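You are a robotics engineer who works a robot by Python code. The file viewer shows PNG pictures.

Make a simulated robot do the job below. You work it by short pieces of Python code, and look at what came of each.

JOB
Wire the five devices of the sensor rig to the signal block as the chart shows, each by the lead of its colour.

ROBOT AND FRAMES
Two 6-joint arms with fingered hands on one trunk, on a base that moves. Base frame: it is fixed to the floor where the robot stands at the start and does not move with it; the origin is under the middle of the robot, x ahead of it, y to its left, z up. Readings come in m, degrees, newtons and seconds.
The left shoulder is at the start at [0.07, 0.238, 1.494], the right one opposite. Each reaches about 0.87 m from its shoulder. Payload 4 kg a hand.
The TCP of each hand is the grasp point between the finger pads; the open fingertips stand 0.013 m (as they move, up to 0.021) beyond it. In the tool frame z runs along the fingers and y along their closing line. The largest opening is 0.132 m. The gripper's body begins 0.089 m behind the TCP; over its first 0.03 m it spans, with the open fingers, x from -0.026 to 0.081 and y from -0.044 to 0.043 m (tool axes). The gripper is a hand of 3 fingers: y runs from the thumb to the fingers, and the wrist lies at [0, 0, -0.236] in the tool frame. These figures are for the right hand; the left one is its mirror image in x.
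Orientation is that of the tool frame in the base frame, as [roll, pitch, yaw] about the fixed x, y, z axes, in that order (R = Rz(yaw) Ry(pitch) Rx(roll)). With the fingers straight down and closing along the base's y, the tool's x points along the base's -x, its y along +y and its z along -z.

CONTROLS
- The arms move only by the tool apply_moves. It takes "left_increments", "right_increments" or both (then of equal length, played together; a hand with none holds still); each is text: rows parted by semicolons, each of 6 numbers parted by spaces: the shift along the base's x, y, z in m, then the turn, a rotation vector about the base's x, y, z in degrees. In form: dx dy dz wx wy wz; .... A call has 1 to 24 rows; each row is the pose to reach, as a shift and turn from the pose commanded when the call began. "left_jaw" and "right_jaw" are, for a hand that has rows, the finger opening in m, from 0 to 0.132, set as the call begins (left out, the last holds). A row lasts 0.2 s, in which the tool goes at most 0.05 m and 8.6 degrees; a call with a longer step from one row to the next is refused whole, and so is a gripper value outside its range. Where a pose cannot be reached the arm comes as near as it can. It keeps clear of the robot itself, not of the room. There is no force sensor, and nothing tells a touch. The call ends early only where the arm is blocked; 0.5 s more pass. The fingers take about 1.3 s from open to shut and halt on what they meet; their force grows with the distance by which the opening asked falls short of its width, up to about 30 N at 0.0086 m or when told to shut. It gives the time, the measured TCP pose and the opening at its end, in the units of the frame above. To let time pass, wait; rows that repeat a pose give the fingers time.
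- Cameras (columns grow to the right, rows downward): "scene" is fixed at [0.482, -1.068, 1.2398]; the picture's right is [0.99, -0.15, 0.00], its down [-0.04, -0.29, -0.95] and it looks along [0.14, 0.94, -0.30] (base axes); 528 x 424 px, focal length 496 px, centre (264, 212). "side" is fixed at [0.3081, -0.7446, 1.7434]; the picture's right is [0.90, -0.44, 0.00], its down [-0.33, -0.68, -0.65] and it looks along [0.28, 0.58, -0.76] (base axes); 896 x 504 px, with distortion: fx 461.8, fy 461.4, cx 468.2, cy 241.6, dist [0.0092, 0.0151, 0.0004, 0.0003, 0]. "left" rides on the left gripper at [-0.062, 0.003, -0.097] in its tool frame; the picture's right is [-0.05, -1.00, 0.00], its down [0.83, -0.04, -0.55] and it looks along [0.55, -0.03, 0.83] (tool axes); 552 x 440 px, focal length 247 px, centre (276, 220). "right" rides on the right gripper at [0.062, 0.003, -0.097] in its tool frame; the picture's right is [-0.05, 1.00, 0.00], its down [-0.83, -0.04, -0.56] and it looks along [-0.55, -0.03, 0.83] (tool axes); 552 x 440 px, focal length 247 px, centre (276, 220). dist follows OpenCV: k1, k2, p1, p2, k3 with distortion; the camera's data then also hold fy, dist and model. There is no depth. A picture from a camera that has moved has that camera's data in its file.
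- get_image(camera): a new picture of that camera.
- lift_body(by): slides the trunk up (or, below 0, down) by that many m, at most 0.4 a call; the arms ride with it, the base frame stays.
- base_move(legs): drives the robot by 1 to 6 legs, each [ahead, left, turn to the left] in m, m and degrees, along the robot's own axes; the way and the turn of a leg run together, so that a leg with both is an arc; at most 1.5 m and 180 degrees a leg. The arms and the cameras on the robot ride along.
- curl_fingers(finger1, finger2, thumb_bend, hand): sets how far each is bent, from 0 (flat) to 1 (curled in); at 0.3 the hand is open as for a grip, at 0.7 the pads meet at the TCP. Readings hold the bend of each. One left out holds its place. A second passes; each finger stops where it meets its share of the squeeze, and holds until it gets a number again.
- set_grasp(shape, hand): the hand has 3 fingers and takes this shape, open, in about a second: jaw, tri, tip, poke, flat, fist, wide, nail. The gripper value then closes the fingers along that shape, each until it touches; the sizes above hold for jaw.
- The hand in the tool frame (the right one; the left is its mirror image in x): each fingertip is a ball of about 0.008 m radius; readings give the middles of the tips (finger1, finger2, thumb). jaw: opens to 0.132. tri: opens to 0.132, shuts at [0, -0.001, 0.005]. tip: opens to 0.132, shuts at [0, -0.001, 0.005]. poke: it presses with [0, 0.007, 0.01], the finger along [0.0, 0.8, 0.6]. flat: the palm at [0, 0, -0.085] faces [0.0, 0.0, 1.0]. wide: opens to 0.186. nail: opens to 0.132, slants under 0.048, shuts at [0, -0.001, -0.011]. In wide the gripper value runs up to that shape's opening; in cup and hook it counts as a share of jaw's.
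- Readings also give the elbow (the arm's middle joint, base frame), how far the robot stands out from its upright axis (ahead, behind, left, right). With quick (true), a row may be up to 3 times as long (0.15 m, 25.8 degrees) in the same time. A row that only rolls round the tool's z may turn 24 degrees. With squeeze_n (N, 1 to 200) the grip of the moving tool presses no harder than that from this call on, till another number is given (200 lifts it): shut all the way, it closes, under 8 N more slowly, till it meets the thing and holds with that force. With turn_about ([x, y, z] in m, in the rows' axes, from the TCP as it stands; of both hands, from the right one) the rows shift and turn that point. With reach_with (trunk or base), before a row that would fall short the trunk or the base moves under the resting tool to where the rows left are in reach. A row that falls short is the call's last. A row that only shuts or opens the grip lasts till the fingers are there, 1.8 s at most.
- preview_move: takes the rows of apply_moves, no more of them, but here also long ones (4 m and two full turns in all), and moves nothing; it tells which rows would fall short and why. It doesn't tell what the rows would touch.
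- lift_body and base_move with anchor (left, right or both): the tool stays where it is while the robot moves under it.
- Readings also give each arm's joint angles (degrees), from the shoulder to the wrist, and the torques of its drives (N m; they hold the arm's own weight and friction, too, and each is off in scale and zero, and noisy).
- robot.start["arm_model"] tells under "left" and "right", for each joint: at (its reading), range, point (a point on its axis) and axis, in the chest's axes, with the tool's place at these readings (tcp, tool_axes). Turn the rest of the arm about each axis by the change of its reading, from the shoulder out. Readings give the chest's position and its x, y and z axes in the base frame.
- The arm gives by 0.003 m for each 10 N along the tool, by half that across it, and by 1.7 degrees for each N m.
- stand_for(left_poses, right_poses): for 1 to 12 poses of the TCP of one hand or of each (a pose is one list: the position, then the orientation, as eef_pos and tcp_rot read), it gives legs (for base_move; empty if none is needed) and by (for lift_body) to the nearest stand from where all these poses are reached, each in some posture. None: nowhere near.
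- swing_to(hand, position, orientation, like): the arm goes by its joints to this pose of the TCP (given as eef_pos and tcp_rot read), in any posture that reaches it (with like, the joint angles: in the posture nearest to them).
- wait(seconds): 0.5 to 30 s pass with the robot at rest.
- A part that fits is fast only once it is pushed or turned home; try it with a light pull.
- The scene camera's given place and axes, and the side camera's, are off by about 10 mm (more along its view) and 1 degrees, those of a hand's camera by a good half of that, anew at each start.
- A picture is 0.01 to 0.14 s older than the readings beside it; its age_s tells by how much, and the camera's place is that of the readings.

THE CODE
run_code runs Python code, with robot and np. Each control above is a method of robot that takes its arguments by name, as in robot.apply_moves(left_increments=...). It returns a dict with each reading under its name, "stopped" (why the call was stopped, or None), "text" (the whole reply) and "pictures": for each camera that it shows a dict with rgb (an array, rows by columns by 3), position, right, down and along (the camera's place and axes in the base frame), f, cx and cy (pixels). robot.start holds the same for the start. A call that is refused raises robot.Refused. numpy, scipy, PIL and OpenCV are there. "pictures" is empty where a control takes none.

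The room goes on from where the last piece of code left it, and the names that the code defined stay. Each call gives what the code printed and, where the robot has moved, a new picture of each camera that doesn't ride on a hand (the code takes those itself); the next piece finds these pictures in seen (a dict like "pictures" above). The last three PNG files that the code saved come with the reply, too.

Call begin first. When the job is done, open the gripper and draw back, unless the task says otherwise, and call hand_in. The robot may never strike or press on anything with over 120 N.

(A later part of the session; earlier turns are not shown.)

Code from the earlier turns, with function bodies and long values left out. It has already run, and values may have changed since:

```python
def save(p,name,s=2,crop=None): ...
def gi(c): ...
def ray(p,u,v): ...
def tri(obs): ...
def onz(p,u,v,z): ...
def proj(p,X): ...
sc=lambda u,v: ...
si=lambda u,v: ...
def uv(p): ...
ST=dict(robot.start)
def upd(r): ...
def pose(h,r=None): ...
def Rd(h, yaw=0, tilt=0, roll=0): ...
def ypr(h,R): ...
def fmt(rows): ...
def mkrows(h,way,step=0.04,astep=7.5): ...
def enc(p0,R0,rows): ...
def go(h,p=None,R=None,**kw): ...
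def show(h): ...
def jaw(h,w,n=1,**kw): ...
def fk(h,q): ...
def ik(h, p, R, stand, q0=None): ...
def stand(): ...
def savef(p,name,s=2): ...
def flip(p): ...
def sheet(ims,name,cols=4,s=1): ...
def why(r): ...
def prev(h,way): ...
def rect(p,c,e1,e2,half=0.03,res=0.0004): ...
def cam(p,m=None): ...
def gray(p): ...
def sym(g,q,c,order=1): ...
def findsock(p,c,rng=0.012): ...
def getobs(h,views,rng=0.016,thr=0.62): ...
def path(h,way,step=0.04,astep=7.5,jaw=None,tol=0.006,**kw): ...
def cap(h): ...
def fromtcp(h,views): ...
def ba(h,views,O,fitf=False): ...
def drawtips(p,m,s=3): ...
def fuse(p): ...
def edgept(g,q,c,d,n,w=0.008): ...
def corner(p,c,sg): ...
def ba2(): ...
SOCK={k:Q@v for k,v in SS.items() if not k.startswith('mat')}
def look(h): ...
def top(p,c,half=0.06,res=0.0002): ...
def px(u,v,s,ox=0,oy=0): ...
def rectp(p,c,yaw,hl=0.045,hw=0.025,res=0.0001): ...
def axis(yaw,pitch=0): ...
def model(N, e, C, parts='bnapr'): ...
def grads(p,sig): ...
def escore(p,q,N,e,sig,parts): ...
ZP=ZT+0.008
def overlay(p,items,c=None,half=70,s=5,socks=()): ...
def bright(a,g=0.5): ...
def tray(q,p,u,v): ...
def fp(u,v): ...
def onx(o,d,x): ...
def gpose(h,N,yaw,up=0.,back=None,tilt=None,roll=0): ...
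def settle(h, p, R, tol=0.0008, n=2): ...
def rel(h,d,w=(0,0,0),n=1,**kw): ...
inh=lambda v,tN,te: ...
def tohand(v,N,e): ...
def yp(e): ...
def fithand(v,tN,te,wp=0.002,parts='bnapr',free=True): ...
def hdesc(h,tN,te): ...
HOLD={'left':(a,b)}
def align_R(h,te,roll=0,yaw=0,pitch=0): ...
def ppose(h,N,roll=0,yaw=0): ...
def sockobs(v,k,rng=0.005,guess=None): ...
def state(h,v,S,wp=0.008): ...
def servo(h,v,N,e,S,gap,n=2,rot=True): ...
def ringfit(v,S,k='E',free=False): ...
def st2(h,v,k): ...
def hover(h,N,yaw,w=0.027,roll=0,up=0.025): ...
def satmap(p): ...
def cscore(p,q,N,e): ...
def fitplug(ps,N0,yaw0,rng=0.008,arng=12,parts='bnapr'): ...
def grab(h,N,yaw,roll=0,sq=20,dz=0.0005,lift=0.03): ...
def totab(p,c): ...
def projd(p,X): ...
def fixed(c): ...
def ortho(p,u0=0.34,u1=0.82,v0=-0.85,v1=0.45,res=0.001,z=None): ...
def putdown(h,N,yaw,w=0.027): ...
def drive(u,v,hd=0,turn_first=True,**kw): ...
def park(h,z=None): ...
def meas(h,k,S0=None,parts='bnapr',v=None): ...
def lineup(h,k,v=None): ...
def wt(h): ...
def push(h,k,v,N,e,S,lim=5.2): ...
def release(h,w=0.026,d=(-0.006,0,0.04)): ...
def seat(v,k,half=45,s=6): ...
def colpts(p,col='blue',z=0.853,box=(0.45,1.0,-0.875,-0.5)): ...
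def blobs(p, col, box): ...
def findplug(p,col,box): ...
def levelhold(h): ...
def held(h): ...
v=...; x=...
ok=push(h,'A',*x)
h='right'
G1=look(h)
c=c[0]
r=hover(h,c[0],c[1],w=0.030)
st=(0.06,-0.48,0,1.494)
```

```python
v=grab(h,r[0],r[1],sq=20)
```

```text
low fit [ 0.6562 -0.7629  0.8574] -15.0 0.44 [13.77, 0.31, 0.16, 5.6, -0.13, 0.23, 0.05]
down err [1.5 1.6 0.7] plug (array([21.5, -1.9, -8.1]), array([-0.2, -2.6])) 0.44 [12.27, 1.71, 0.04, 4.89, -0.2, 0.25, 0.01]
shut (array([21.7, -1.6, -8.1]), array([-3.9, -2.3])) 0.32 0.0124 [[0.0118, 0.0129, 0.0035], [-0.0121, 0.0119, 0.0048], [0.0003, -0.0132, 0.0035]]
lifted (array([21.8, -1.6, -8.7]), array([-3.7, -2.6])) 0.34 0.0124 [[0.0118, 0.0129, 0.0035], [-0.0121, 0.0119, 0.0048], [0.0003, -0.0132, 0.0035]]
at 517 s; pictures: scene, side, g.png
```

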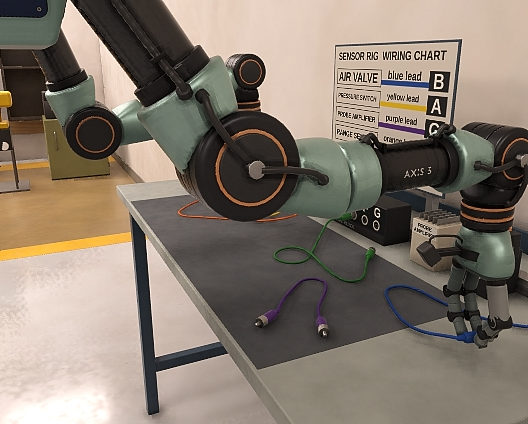

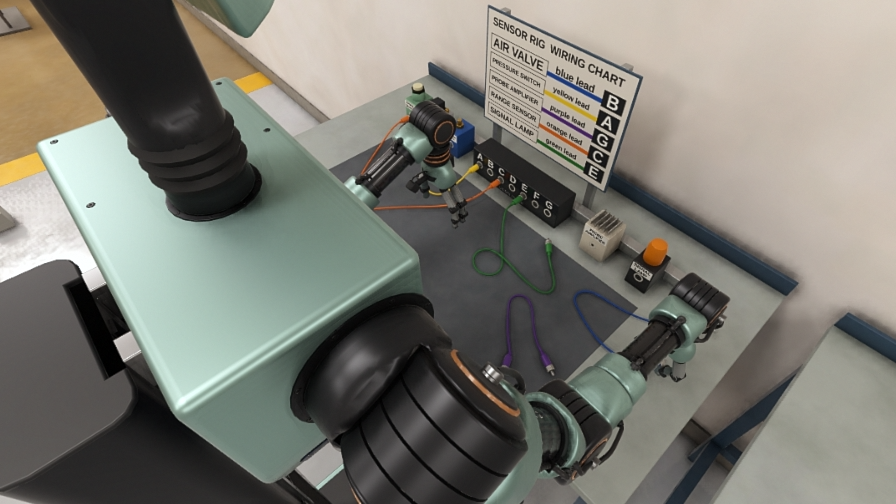

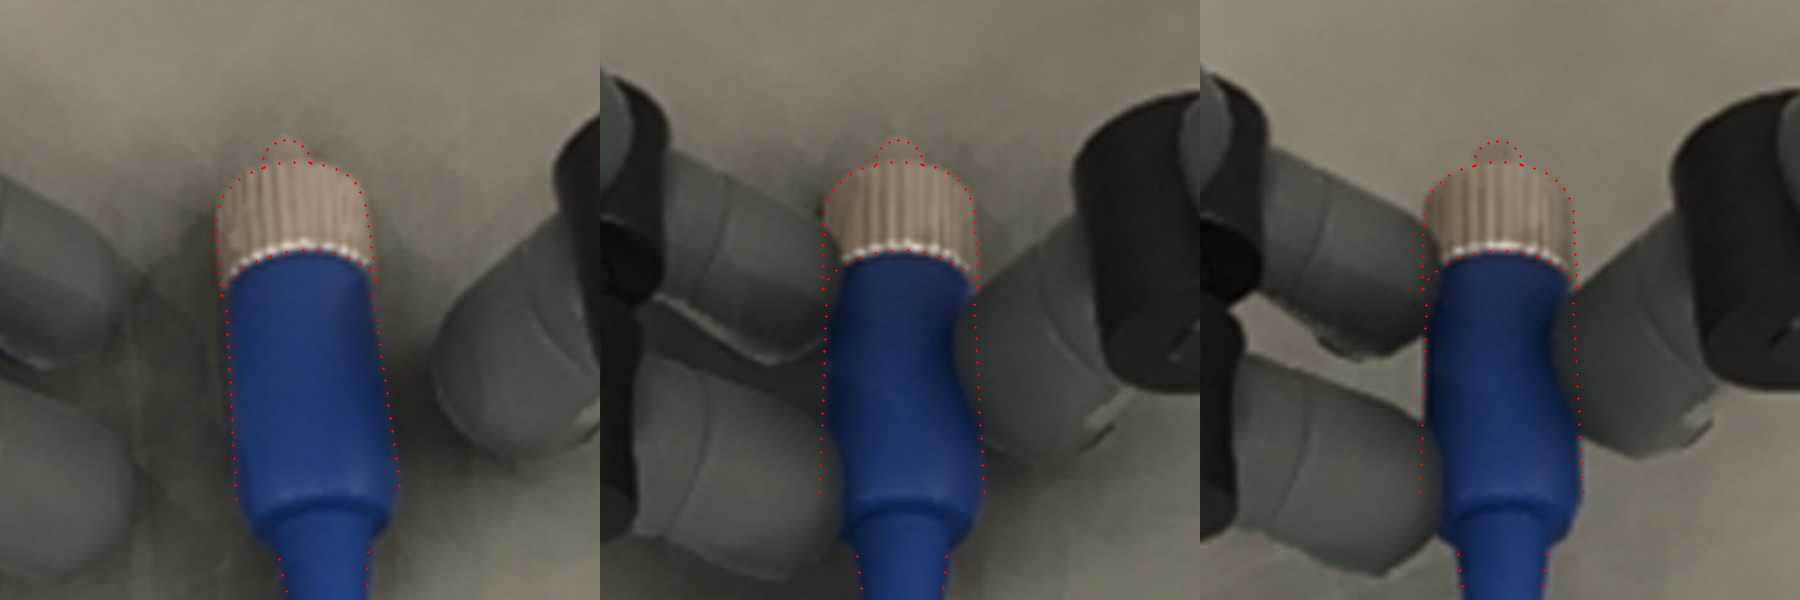

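```python
path(h,[((0.64,-0.745,0.95),Rd(h,-5,5))],jaw=0.0,squeeze_n=14,step=0.025)
upd(robot.lift_body(by=0.076))
ok=path(h,[((0.65,-0.725,1.10),Rd(h,0,22)),((0.66,-0.72,1.2),Rd(h,0,45)),((0.68,-0.72,1.35),Rd(h,0,68))],step=0.025,astep=6);a=gi('scene')
if ok: ok=path(h,[((0.69,-0.72,1.43),Rd(h,0,78)),((0.69,-0.72,1.52),Rd(h,0,86))],step=0.015,astep=4)
show(h);sheet([x['rgb'][100:424,260:528] for x in(a,gi('scene'))],'sc.png',2,2.5)
```

```text
right [ 0.6874 -0.7185  1.5191] [-1.3 85.6  1.6] open 0.0116 q [33.4, 2.1, 0.0, 131.3, 1.7, -78.8, -88.6] t 527.1
at 527 s; pictures: scene, side, sc.png
```

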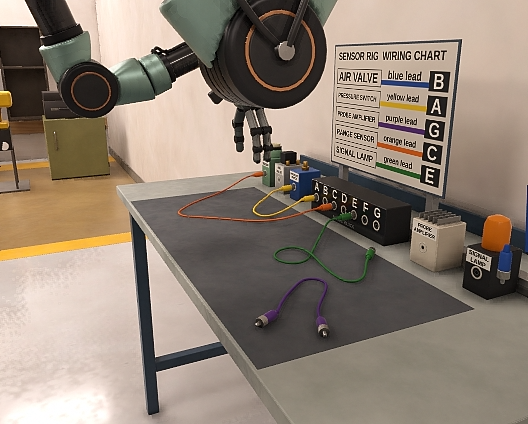

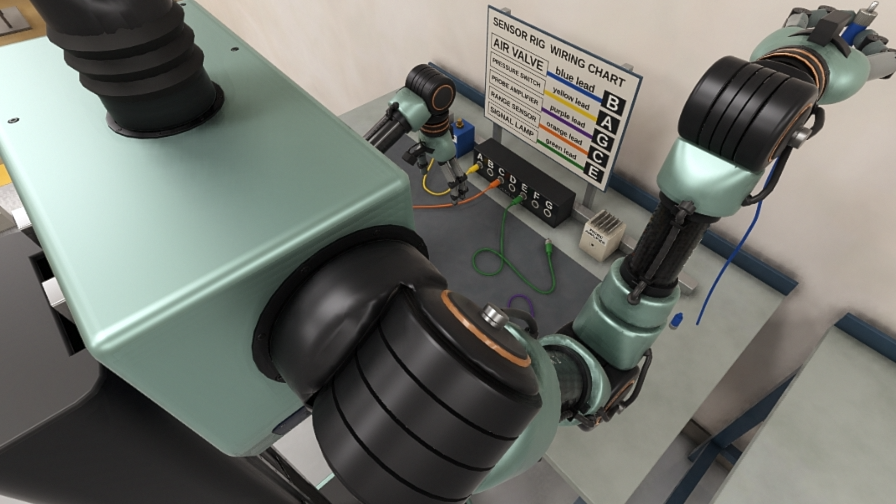

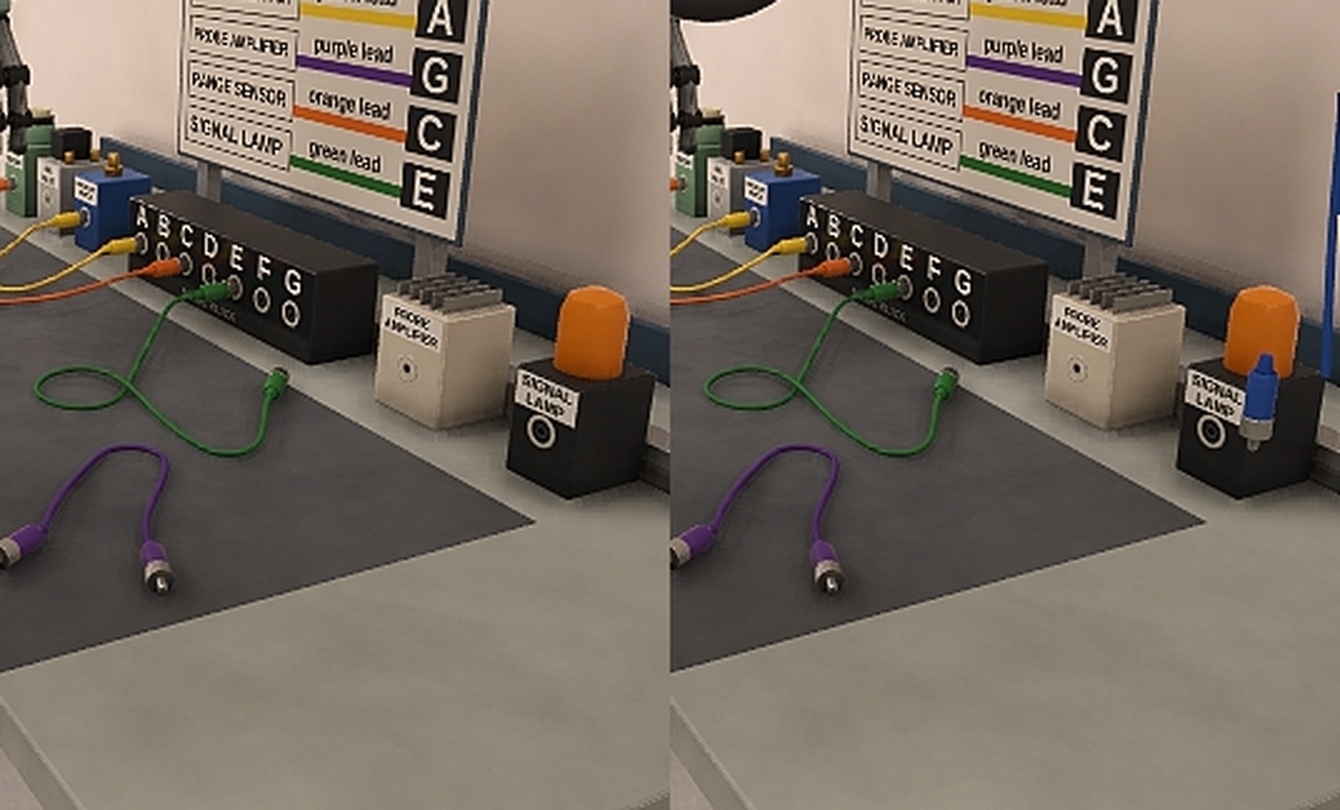

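```python
drive(0.0,-0.476,0);ims=[]
for i in range(8):
    upd(robot.wait(seconds=0.5));ims.append(gi('scene')['rgb'][120:424,300:528])
sheet(ims,'sc.png',4,2);print(ST['time'],ST['right_opening'])
```

```text
stand [ 0.0009 -0.4745 -0.0422  1.4931]
537.0 0.0116
at 537 s; pictures: scene, side, sc.png
```

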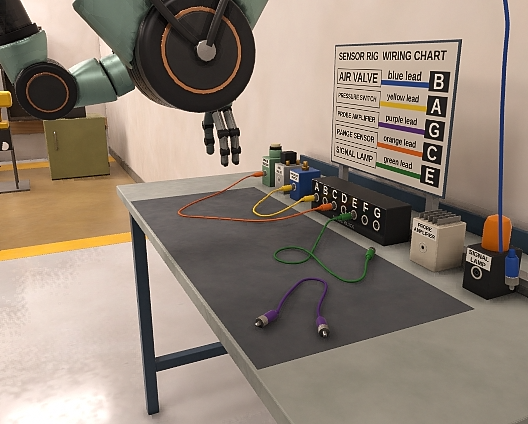

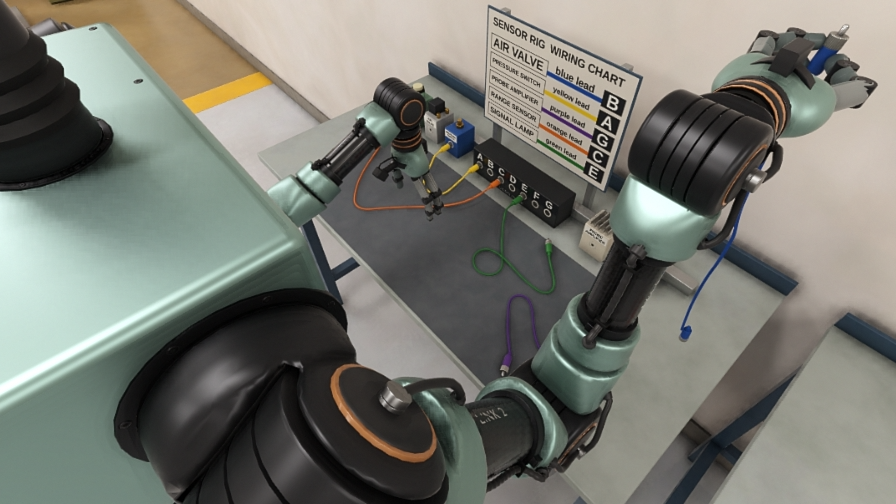

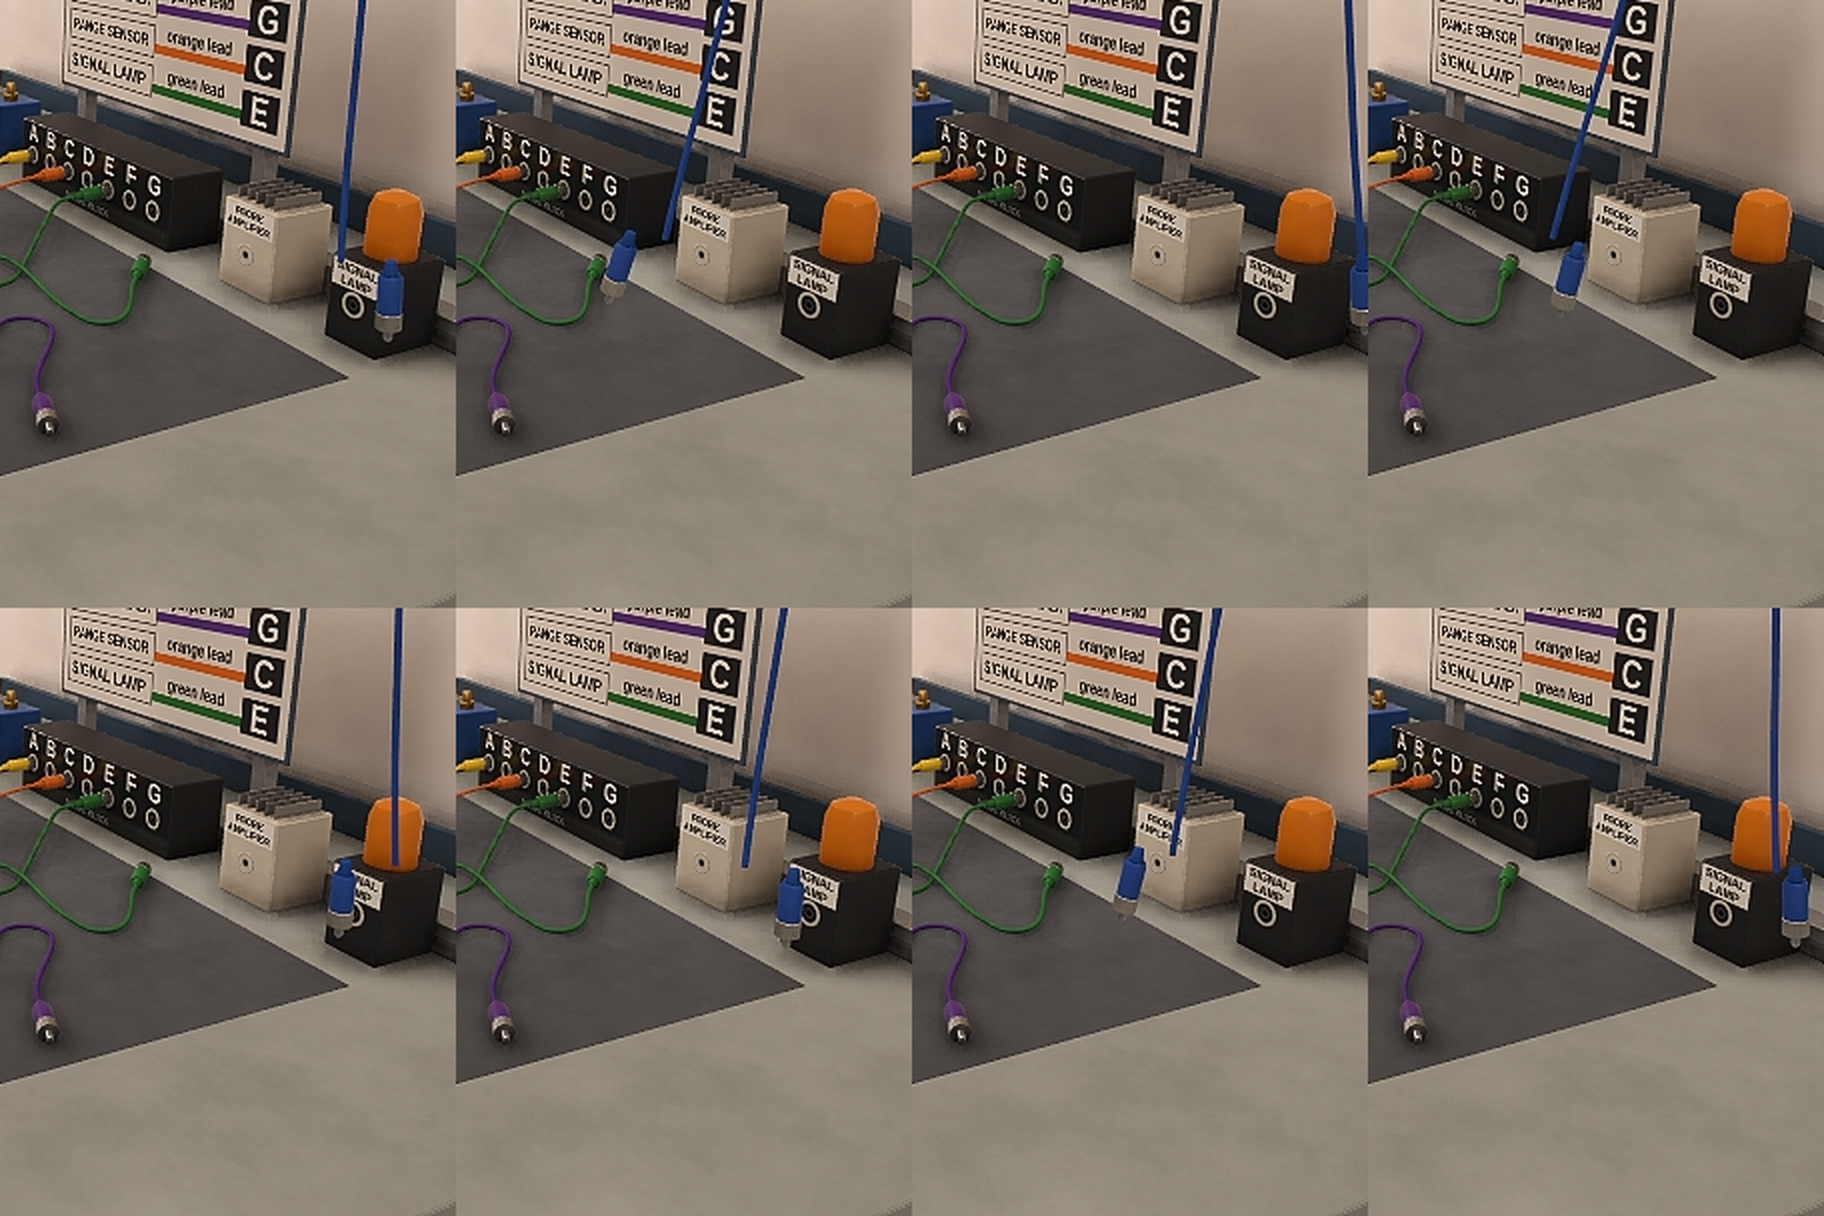

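```python
drive(0.0,0.07,0);drive(0.0,0.07,25);show(h)
o,d=ray(fixed('scene'),494.5,290);print('tip',o+d*(-0.72-o[1])/d[1])
print(ik(h,(0.665,0.11,1.39),Rd(h,25,74),stand()))
go(h,(0.665,0.11,1.46),Rd(h,25,80),step=0.012,astep=3);go(h,(0.665,0.11,1.39),Rd(h,25,74),step=0.002,astep=1);show(h)
save(gi('scene'),'sc.png',5,(170,100,370,260));save(ortho(fixed('side'),0.4,0.85,-0.3,0.4,0.0007),'si.png',1)
```

```text
stand [-0.0076  0.0725 -0.0422  1.4923]
stand [ 0.0035  0.064  24.7578  1.4932]
right [0.6689 0.106  1.5189] [22.8 85.7  1.9] open 0.0116 q [33.4, 2.2, 0.0, 131.3, 1.7, -78.8, -88.5] t 546.8
tip [ 0.7064 -0.72    0.9229]
(array([ 19.,   0.,   0., 129.,   0., -74., -90.]), np.float64(0.0), array([ 0.29, -0.07,  1.2 ]))
right [0.665  0.1097 1.3904] [26.6 74.1 -1.8] open 0.0116 q [19.2, 0.2, 0.0, 130.0, 0.4, -74.9, -90.5] t 556.2
at 556 s; pictures: scene, side, sc.png, si.png
```

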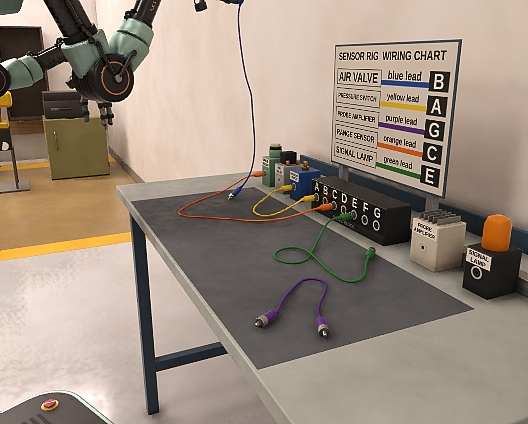

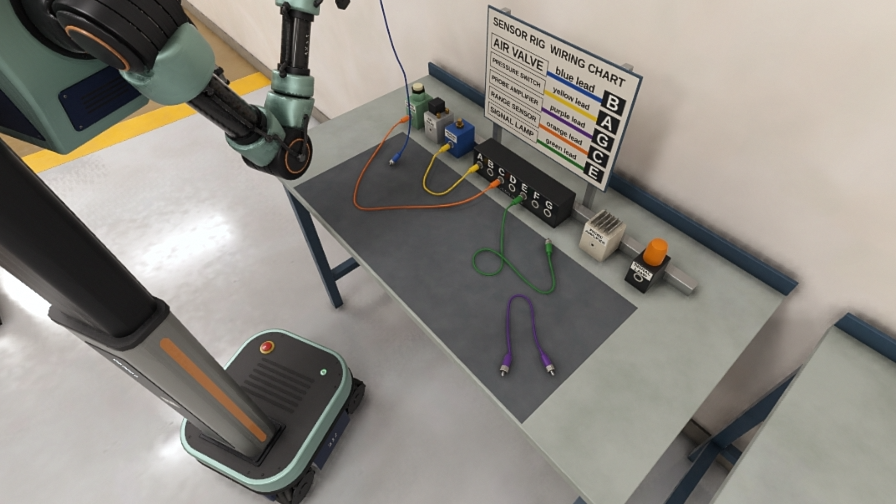

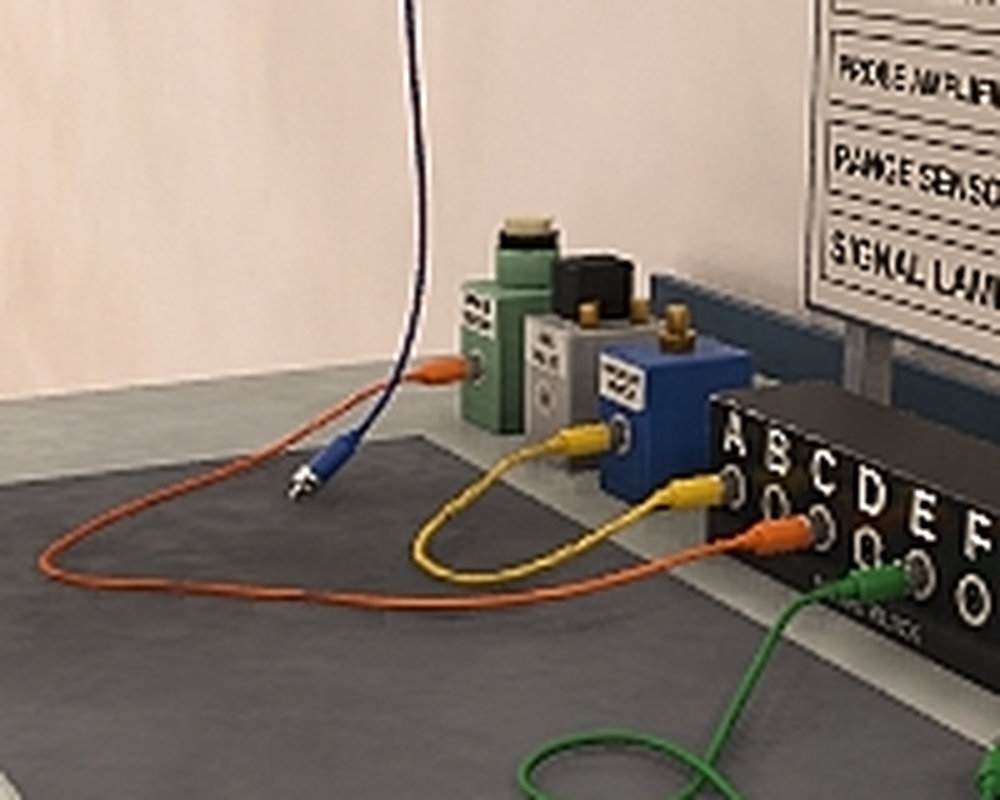

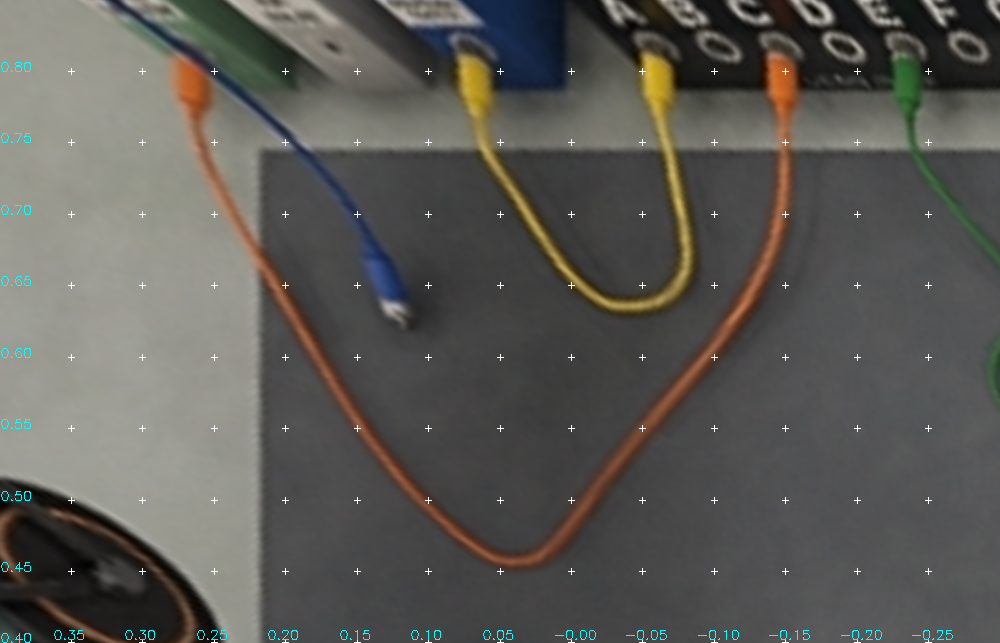

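```python
ok=path(h,[((0.69,0.12,1.44),Rd(h,25,78)),((0.735,0.135,1.447),Rd(h,25,78))],step=0.008,astep=3)
ok=ok and path(h,[((0.67,0.11,1.425),Rd(h,25,70)),((0.60,0.08,1.375),Rd(h,25,62))],step=0.015,astep=3);a=fixed('side')
ok=ok and path(h,[((0.56,0.06,1.27),Rd(h,25,45)),((0.55,0.03,1.12),Rd(h,20,25))],step=0.02,astep=4);b=fixed('side');show(h)
sheet([ortho(x,0.4,0.85,-0.3,0.35,0.0007) for x in(a,b)],'si.png',2,1)
```

```text
right [0.55   0.0286 1.1186] [20.  25.1  0.4] open 0.0116 q [1.4, 7.0, 0.0, 124.2, 5.0, -100.4, -82.2] t 565.7
at 566 s; pictures: scene, side, si.png
```

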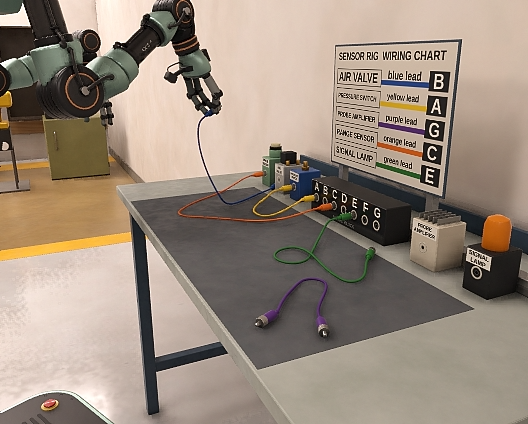

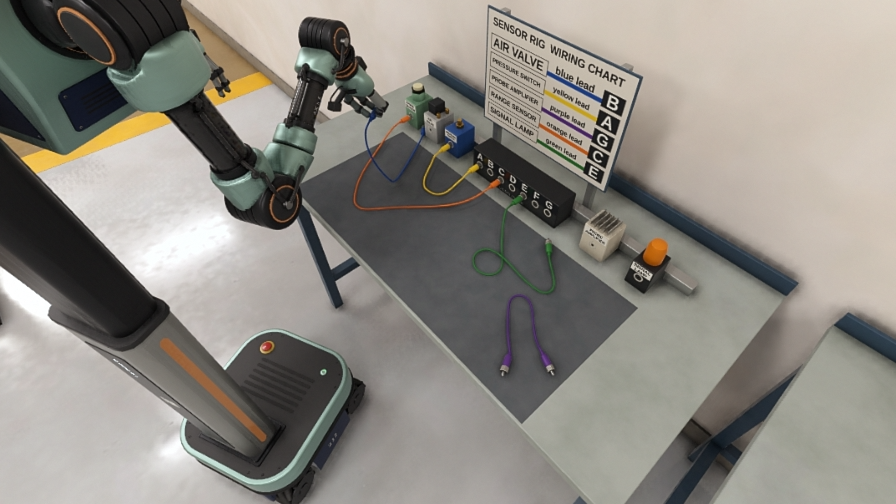

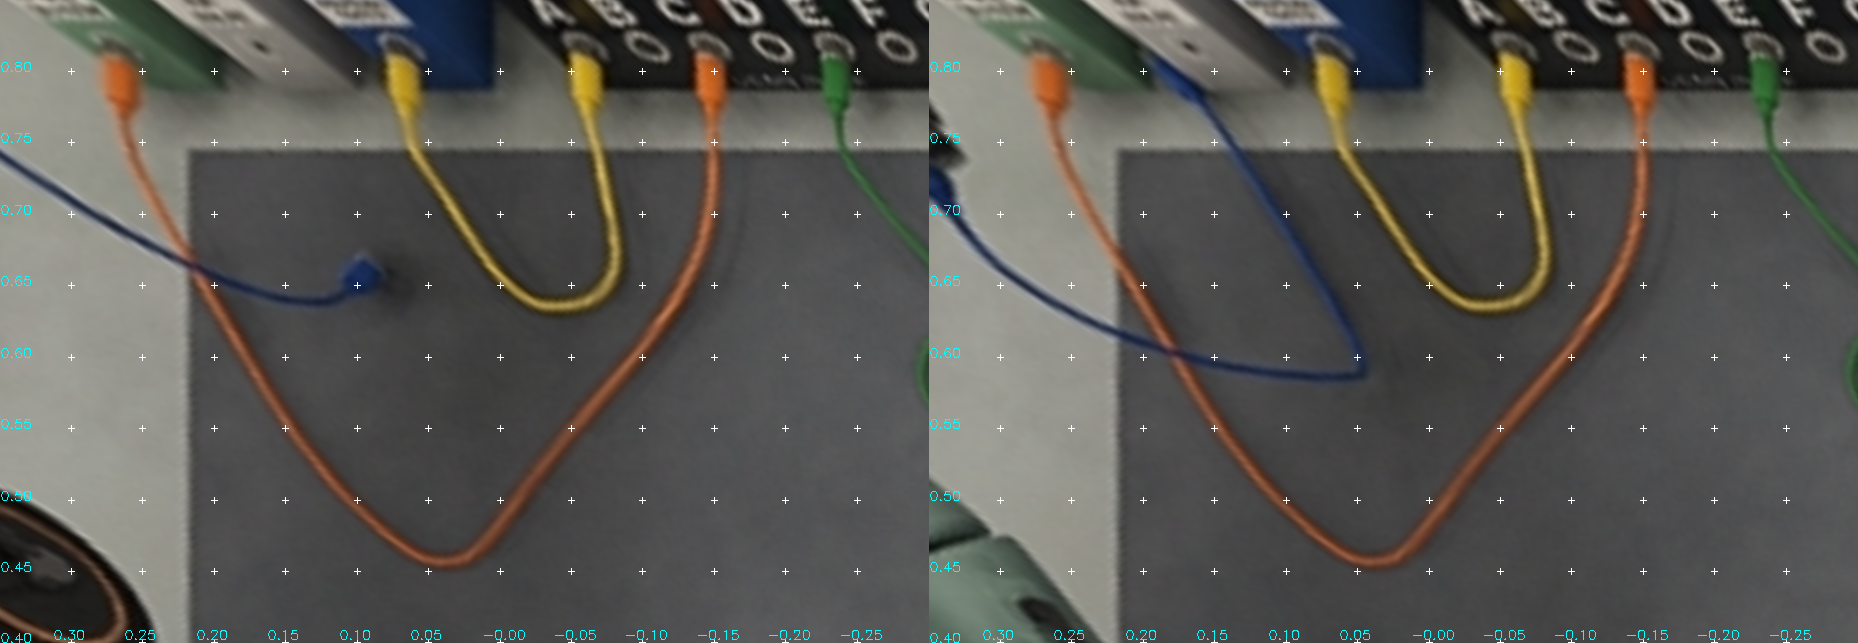

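```python
drive(0.0,0.064,8);show(h);a=fixed('side')
go(h,(0.49,-0.14,1.16),Rd(h,10,33),step=0.015,astep=4);b=fixed('side');show(h)
v=fuse(cap(h));a_,b_,s=fithand(v,*HOLD[h],wp=0.002);print(hdesc(h,a_,b_),s)
sheet([ortho(x,0.4,0.85,-0.3,0.35,0.0007) for x in(a,b)],'si.png',2,1)
```

```text
stand [0.0003 0.0673 7.5578 1.4922]
right [ 0.5159 -0.1282  1.1187] [ 3.2 24.9  0.4] open 0.0112 q [1.6, 6.9, 0.0, 124.1, 5.0, -100.6, -82.3] t 571.0
right [ 0.4906 -0.1396  1.1612] [10.2 32.7  0.3] open 0.0104 q [-5.7, 20.6, 0.0, 136.2, 17.5, -95.2, -77.2] t 572.6
(array([ 23. ,  -0.9, -10.9]), array([-3.4, -1. ])) 0.33151021453633955
at 573 s; pictures: scene, side, si.png
```

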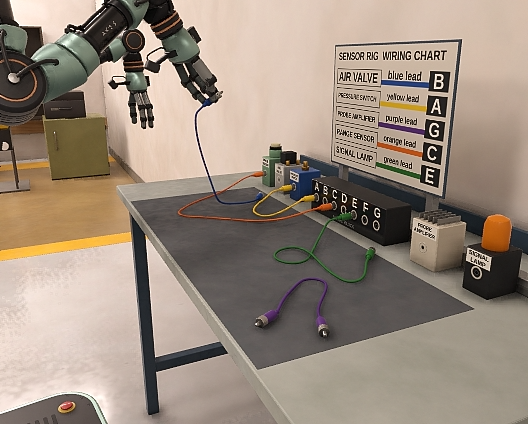

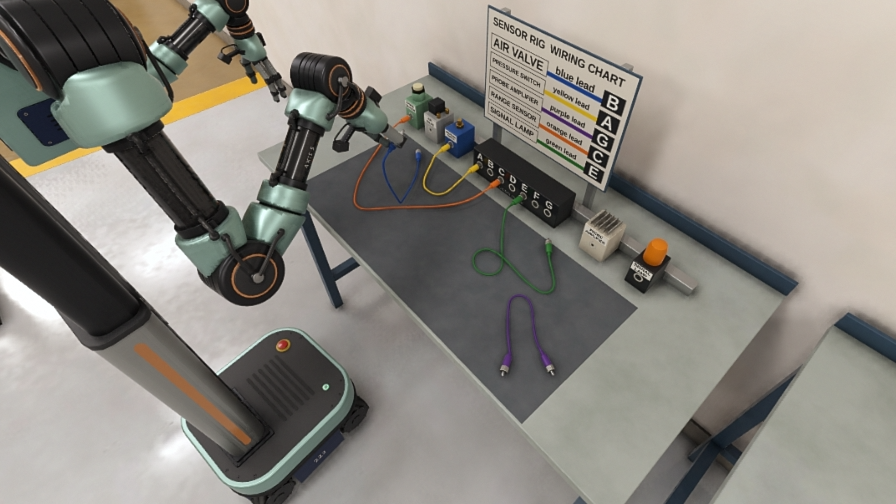

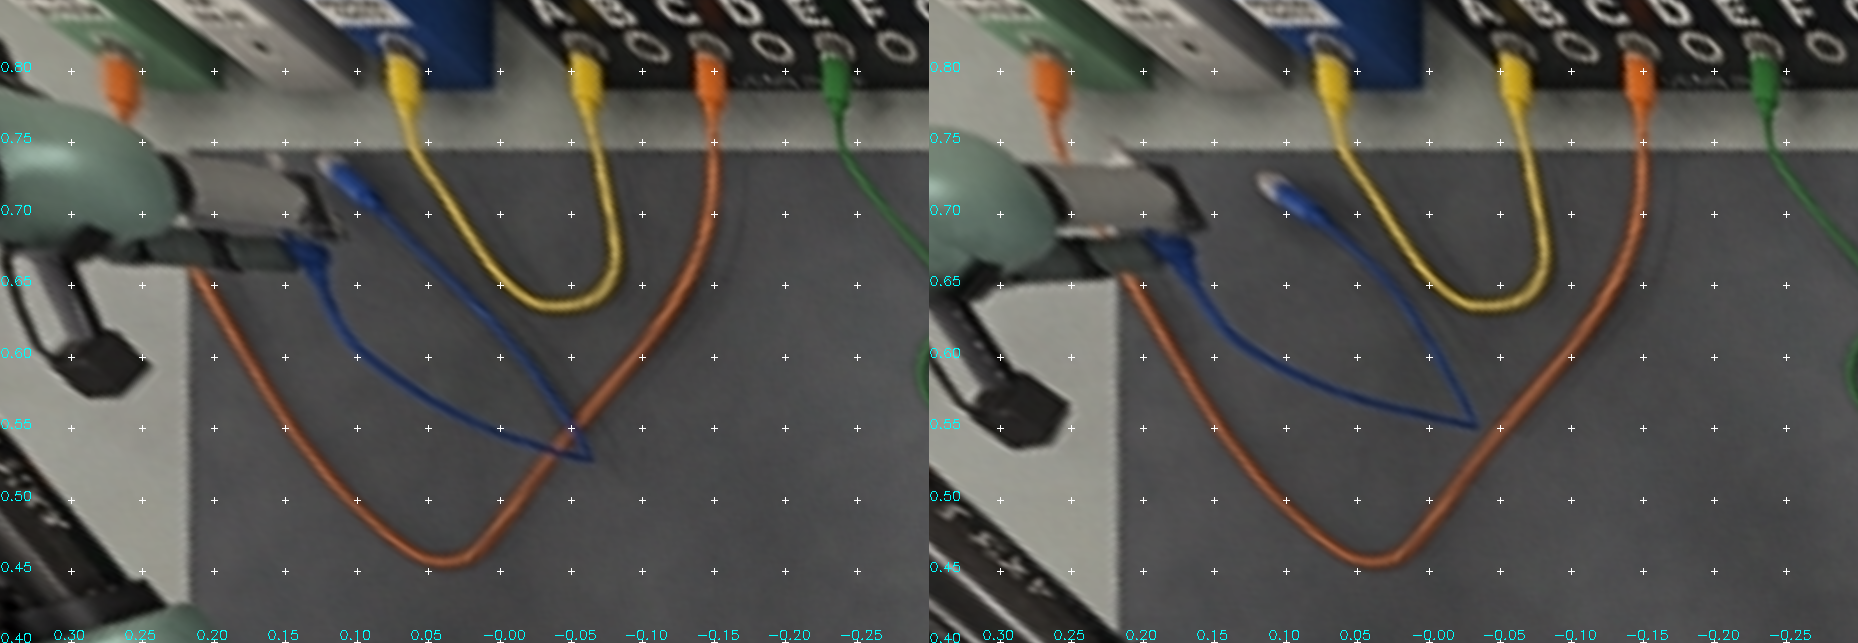

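```python
go(h,(0.54,-0.17,1.03),Rd(h,0,12),step=0.02,astep=4)
drive(0.11,0.02,7.5);upd(robot.lift_body(by=-0.076))
N0=np.array([0.675,-0.215,ZP]);p,R=gpose(h,N0,-15,0.025);go(h,p,R,step=0.02)
v=look(h);a=flip(v);X=np.vstack([colpts(v,c_,box=(0.62,0.70,-0.255,-0.175)) for c_ in('orange','green')]);print('other cables near',len(X))
p,R=gpose(h,N0,-15,0.0035);rel(h,p-v['tp'],n=5);jaw(h,0.025,n=3);v=look(h)
N,yaw,s=fitplug([v],N0,-15,0.006,12);print(N,yaw,s);sheet([a,flip(v)],'r.png',2,1.6)
BACK=0.0238
v=grab(h,N,yaw,sq=26,lift=0.05)
save(ortho(fixed('side'),0.4,0.85,-0.4,0.35,0.0007),'si.png',1)
```

```text
stand [0.1085 0.0274 7.5578 1.4925]
other cables near 0
[ 0.6729 -0.2217  0.8574] -17.77976010213955 0.5264204030701308
low fit [ 0.6726 -0.221   0.8574] -17.7 0.51 [10.5, 1.78, -0.06, 5.61, -0.07, 0.18, 0.0]
down err [-0.2 -0.3  1. ] plug (array([23.9, -0.4, -8.5]), array([ 0.1, -2.5])) 0.52 [9.98, 1.98, 0.22, 5.61, -0.01, 0.18, 0.01]
shut (array([24.3, -1.5, -8. ]), array([-5.8, -1.2])) 0.37 0.0111 [[0.0118, 0.0132, 0.0049], [-0.0121, 0.0121, 0.005], [-0.0001, -0.0127, 0.0033]]
lifted (array([24.5, -1.5, -8.3]), array([-5.7, -0.9])) 0.37 0.011 [[0.0118, 0.0132, 0.0049], [-0.0121, 0.0121, 0.005], [-0.0001, -0.0127, 0.0033]]
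at 598 s; pictures: scene, side, r.png, g.png, si.png
```

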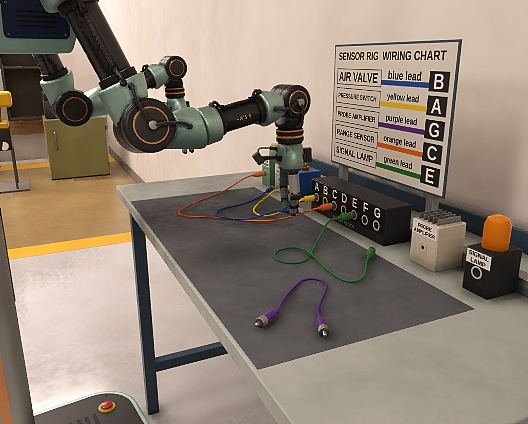

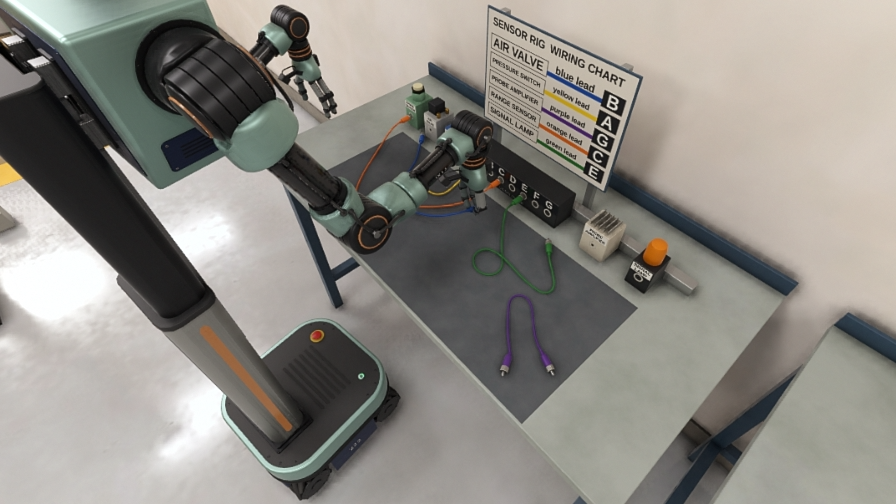

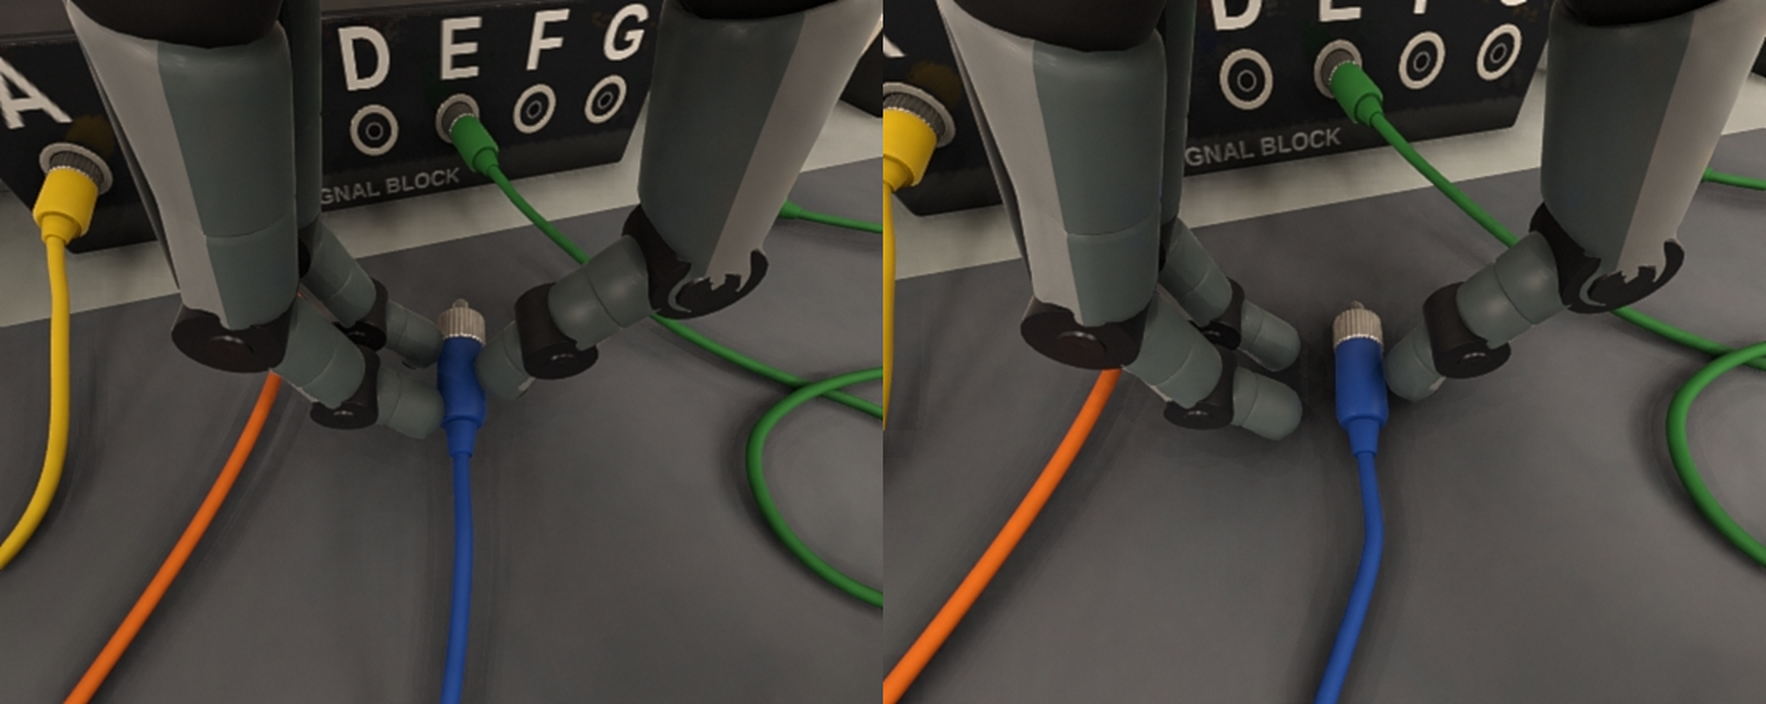

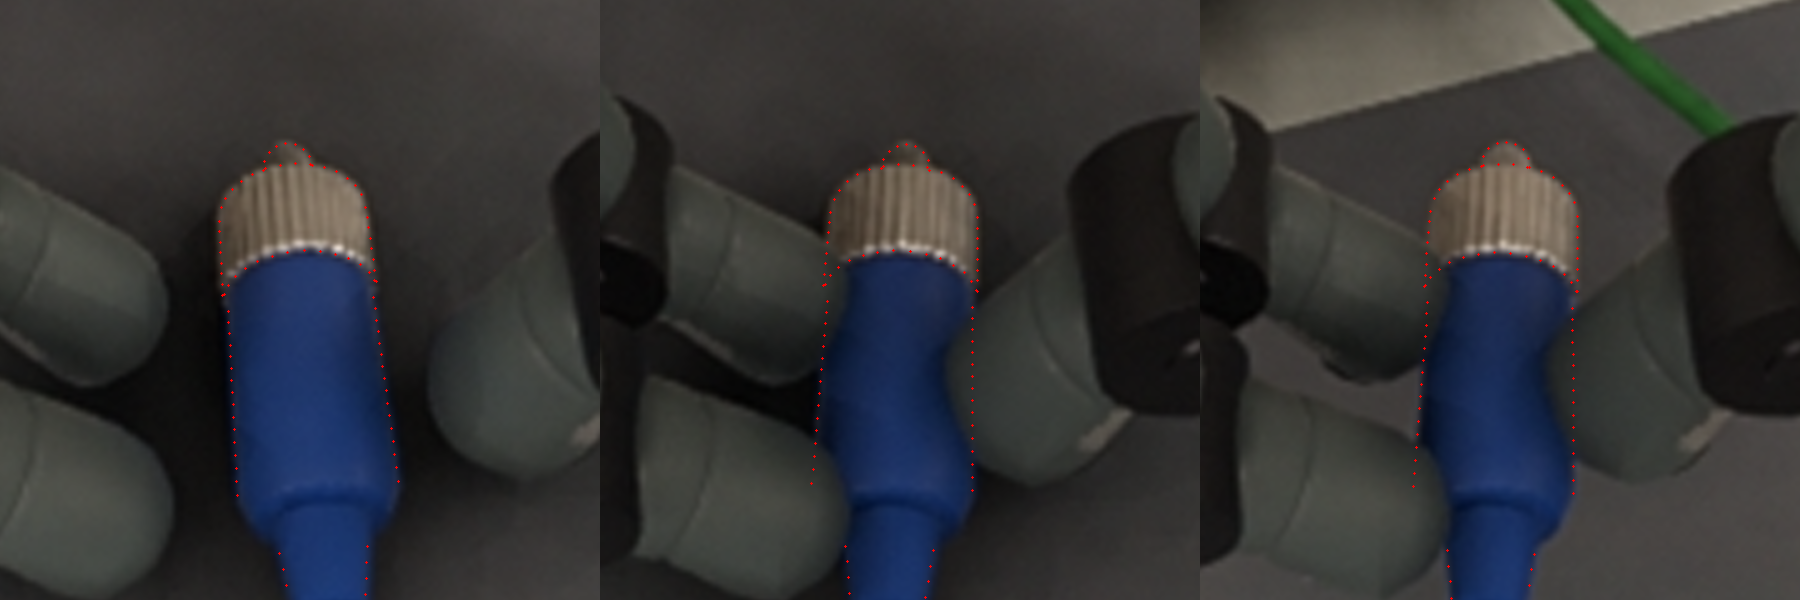

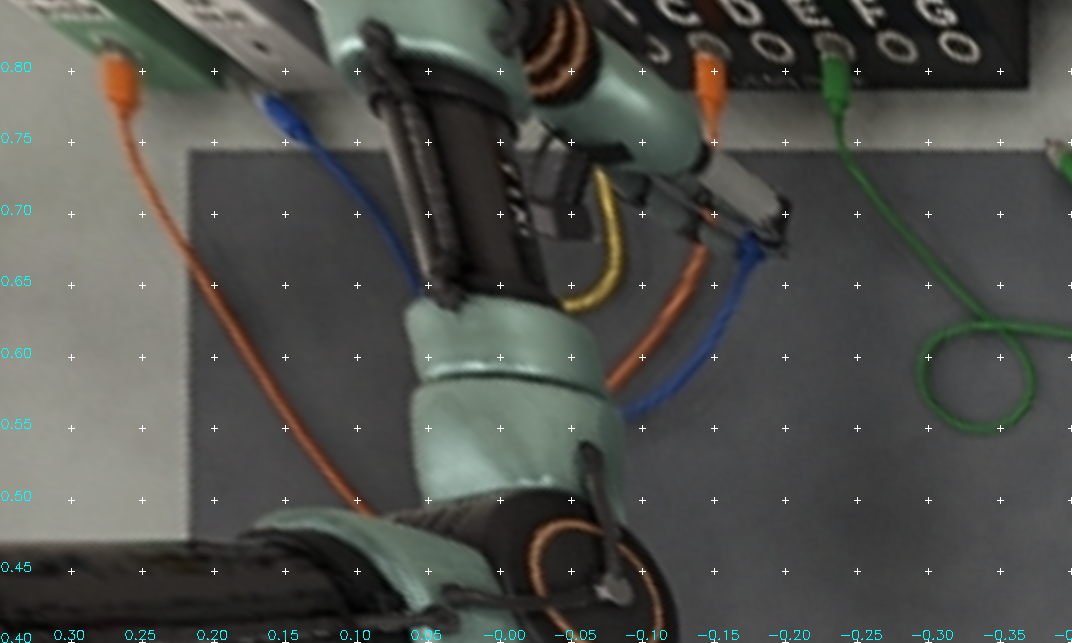

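```python
levelhold(h);drive(0.19,0.01,12,anchor='right')
p,R=ppose(h,SOCK['B']-[0.08,0,-0.025]);go(h,p,R,step=0.02)
p,R=ppose(h,SOCK['B']-[0.04,0,0]);go(h,p,R,step=0.012);v=look(h);save(flip(v),'r.png',2);show(h)
x=lineup(h,'B',v);save(overlay(x[0],[x[1:3]],socks=[x[3]],half=100,s=4),'r2.png',1)
```

```text
stand [ 0.1896  0.0032 12.2578  1.4174]
right [ 0.728  -0.129   0.8956] [5.8 1.8 0.1] open 0.0111 q [12.7, 0.6, 0.0, 86.8, 0.5, -97.5, -83.8] t 606.4
 ring [0.6 0.5] 7.1 hand [24.5 -1.5 -8.6] [-5.3 -1.5] 0.35 | nut-sock [-39.6  -0.   -1. ] [0.5 0.3] | open 0.0111 tq 9.94 6.07 -0.05 0.11
 ring [-0.8  0. ] 5.9 hand [24.5 -1.5 -8.3] [-5.3 -0.9] 0.35 | nut-sock [-21.3  -0.1   0.6] [-0.   0.8] | open 0.0111 tq 11.09 5.87 -0.03 0.12
 ring [-0.4 -0.1] 5.5 hand [24.2 -1.8 -8.7] [-5.7 -2. ] 0.34 | nut-sock [-15.   -0.8  -0.8] [-0.4 -0.2] | open 0.0111 tq 11.5 6.01 0.0 0.14
 ring [1.1 0.7] 5.0 hand [24.3 -2.  -8.6] [-6.  -1.7] 0.34 | nut-sock [-14.3   0.1   1.1] [-0.7  0.1] | open 0.0105 tq 11.36 5.88 -0.03 0.13
at 611 s; pictures: scene, side, r.png, r2.png
```

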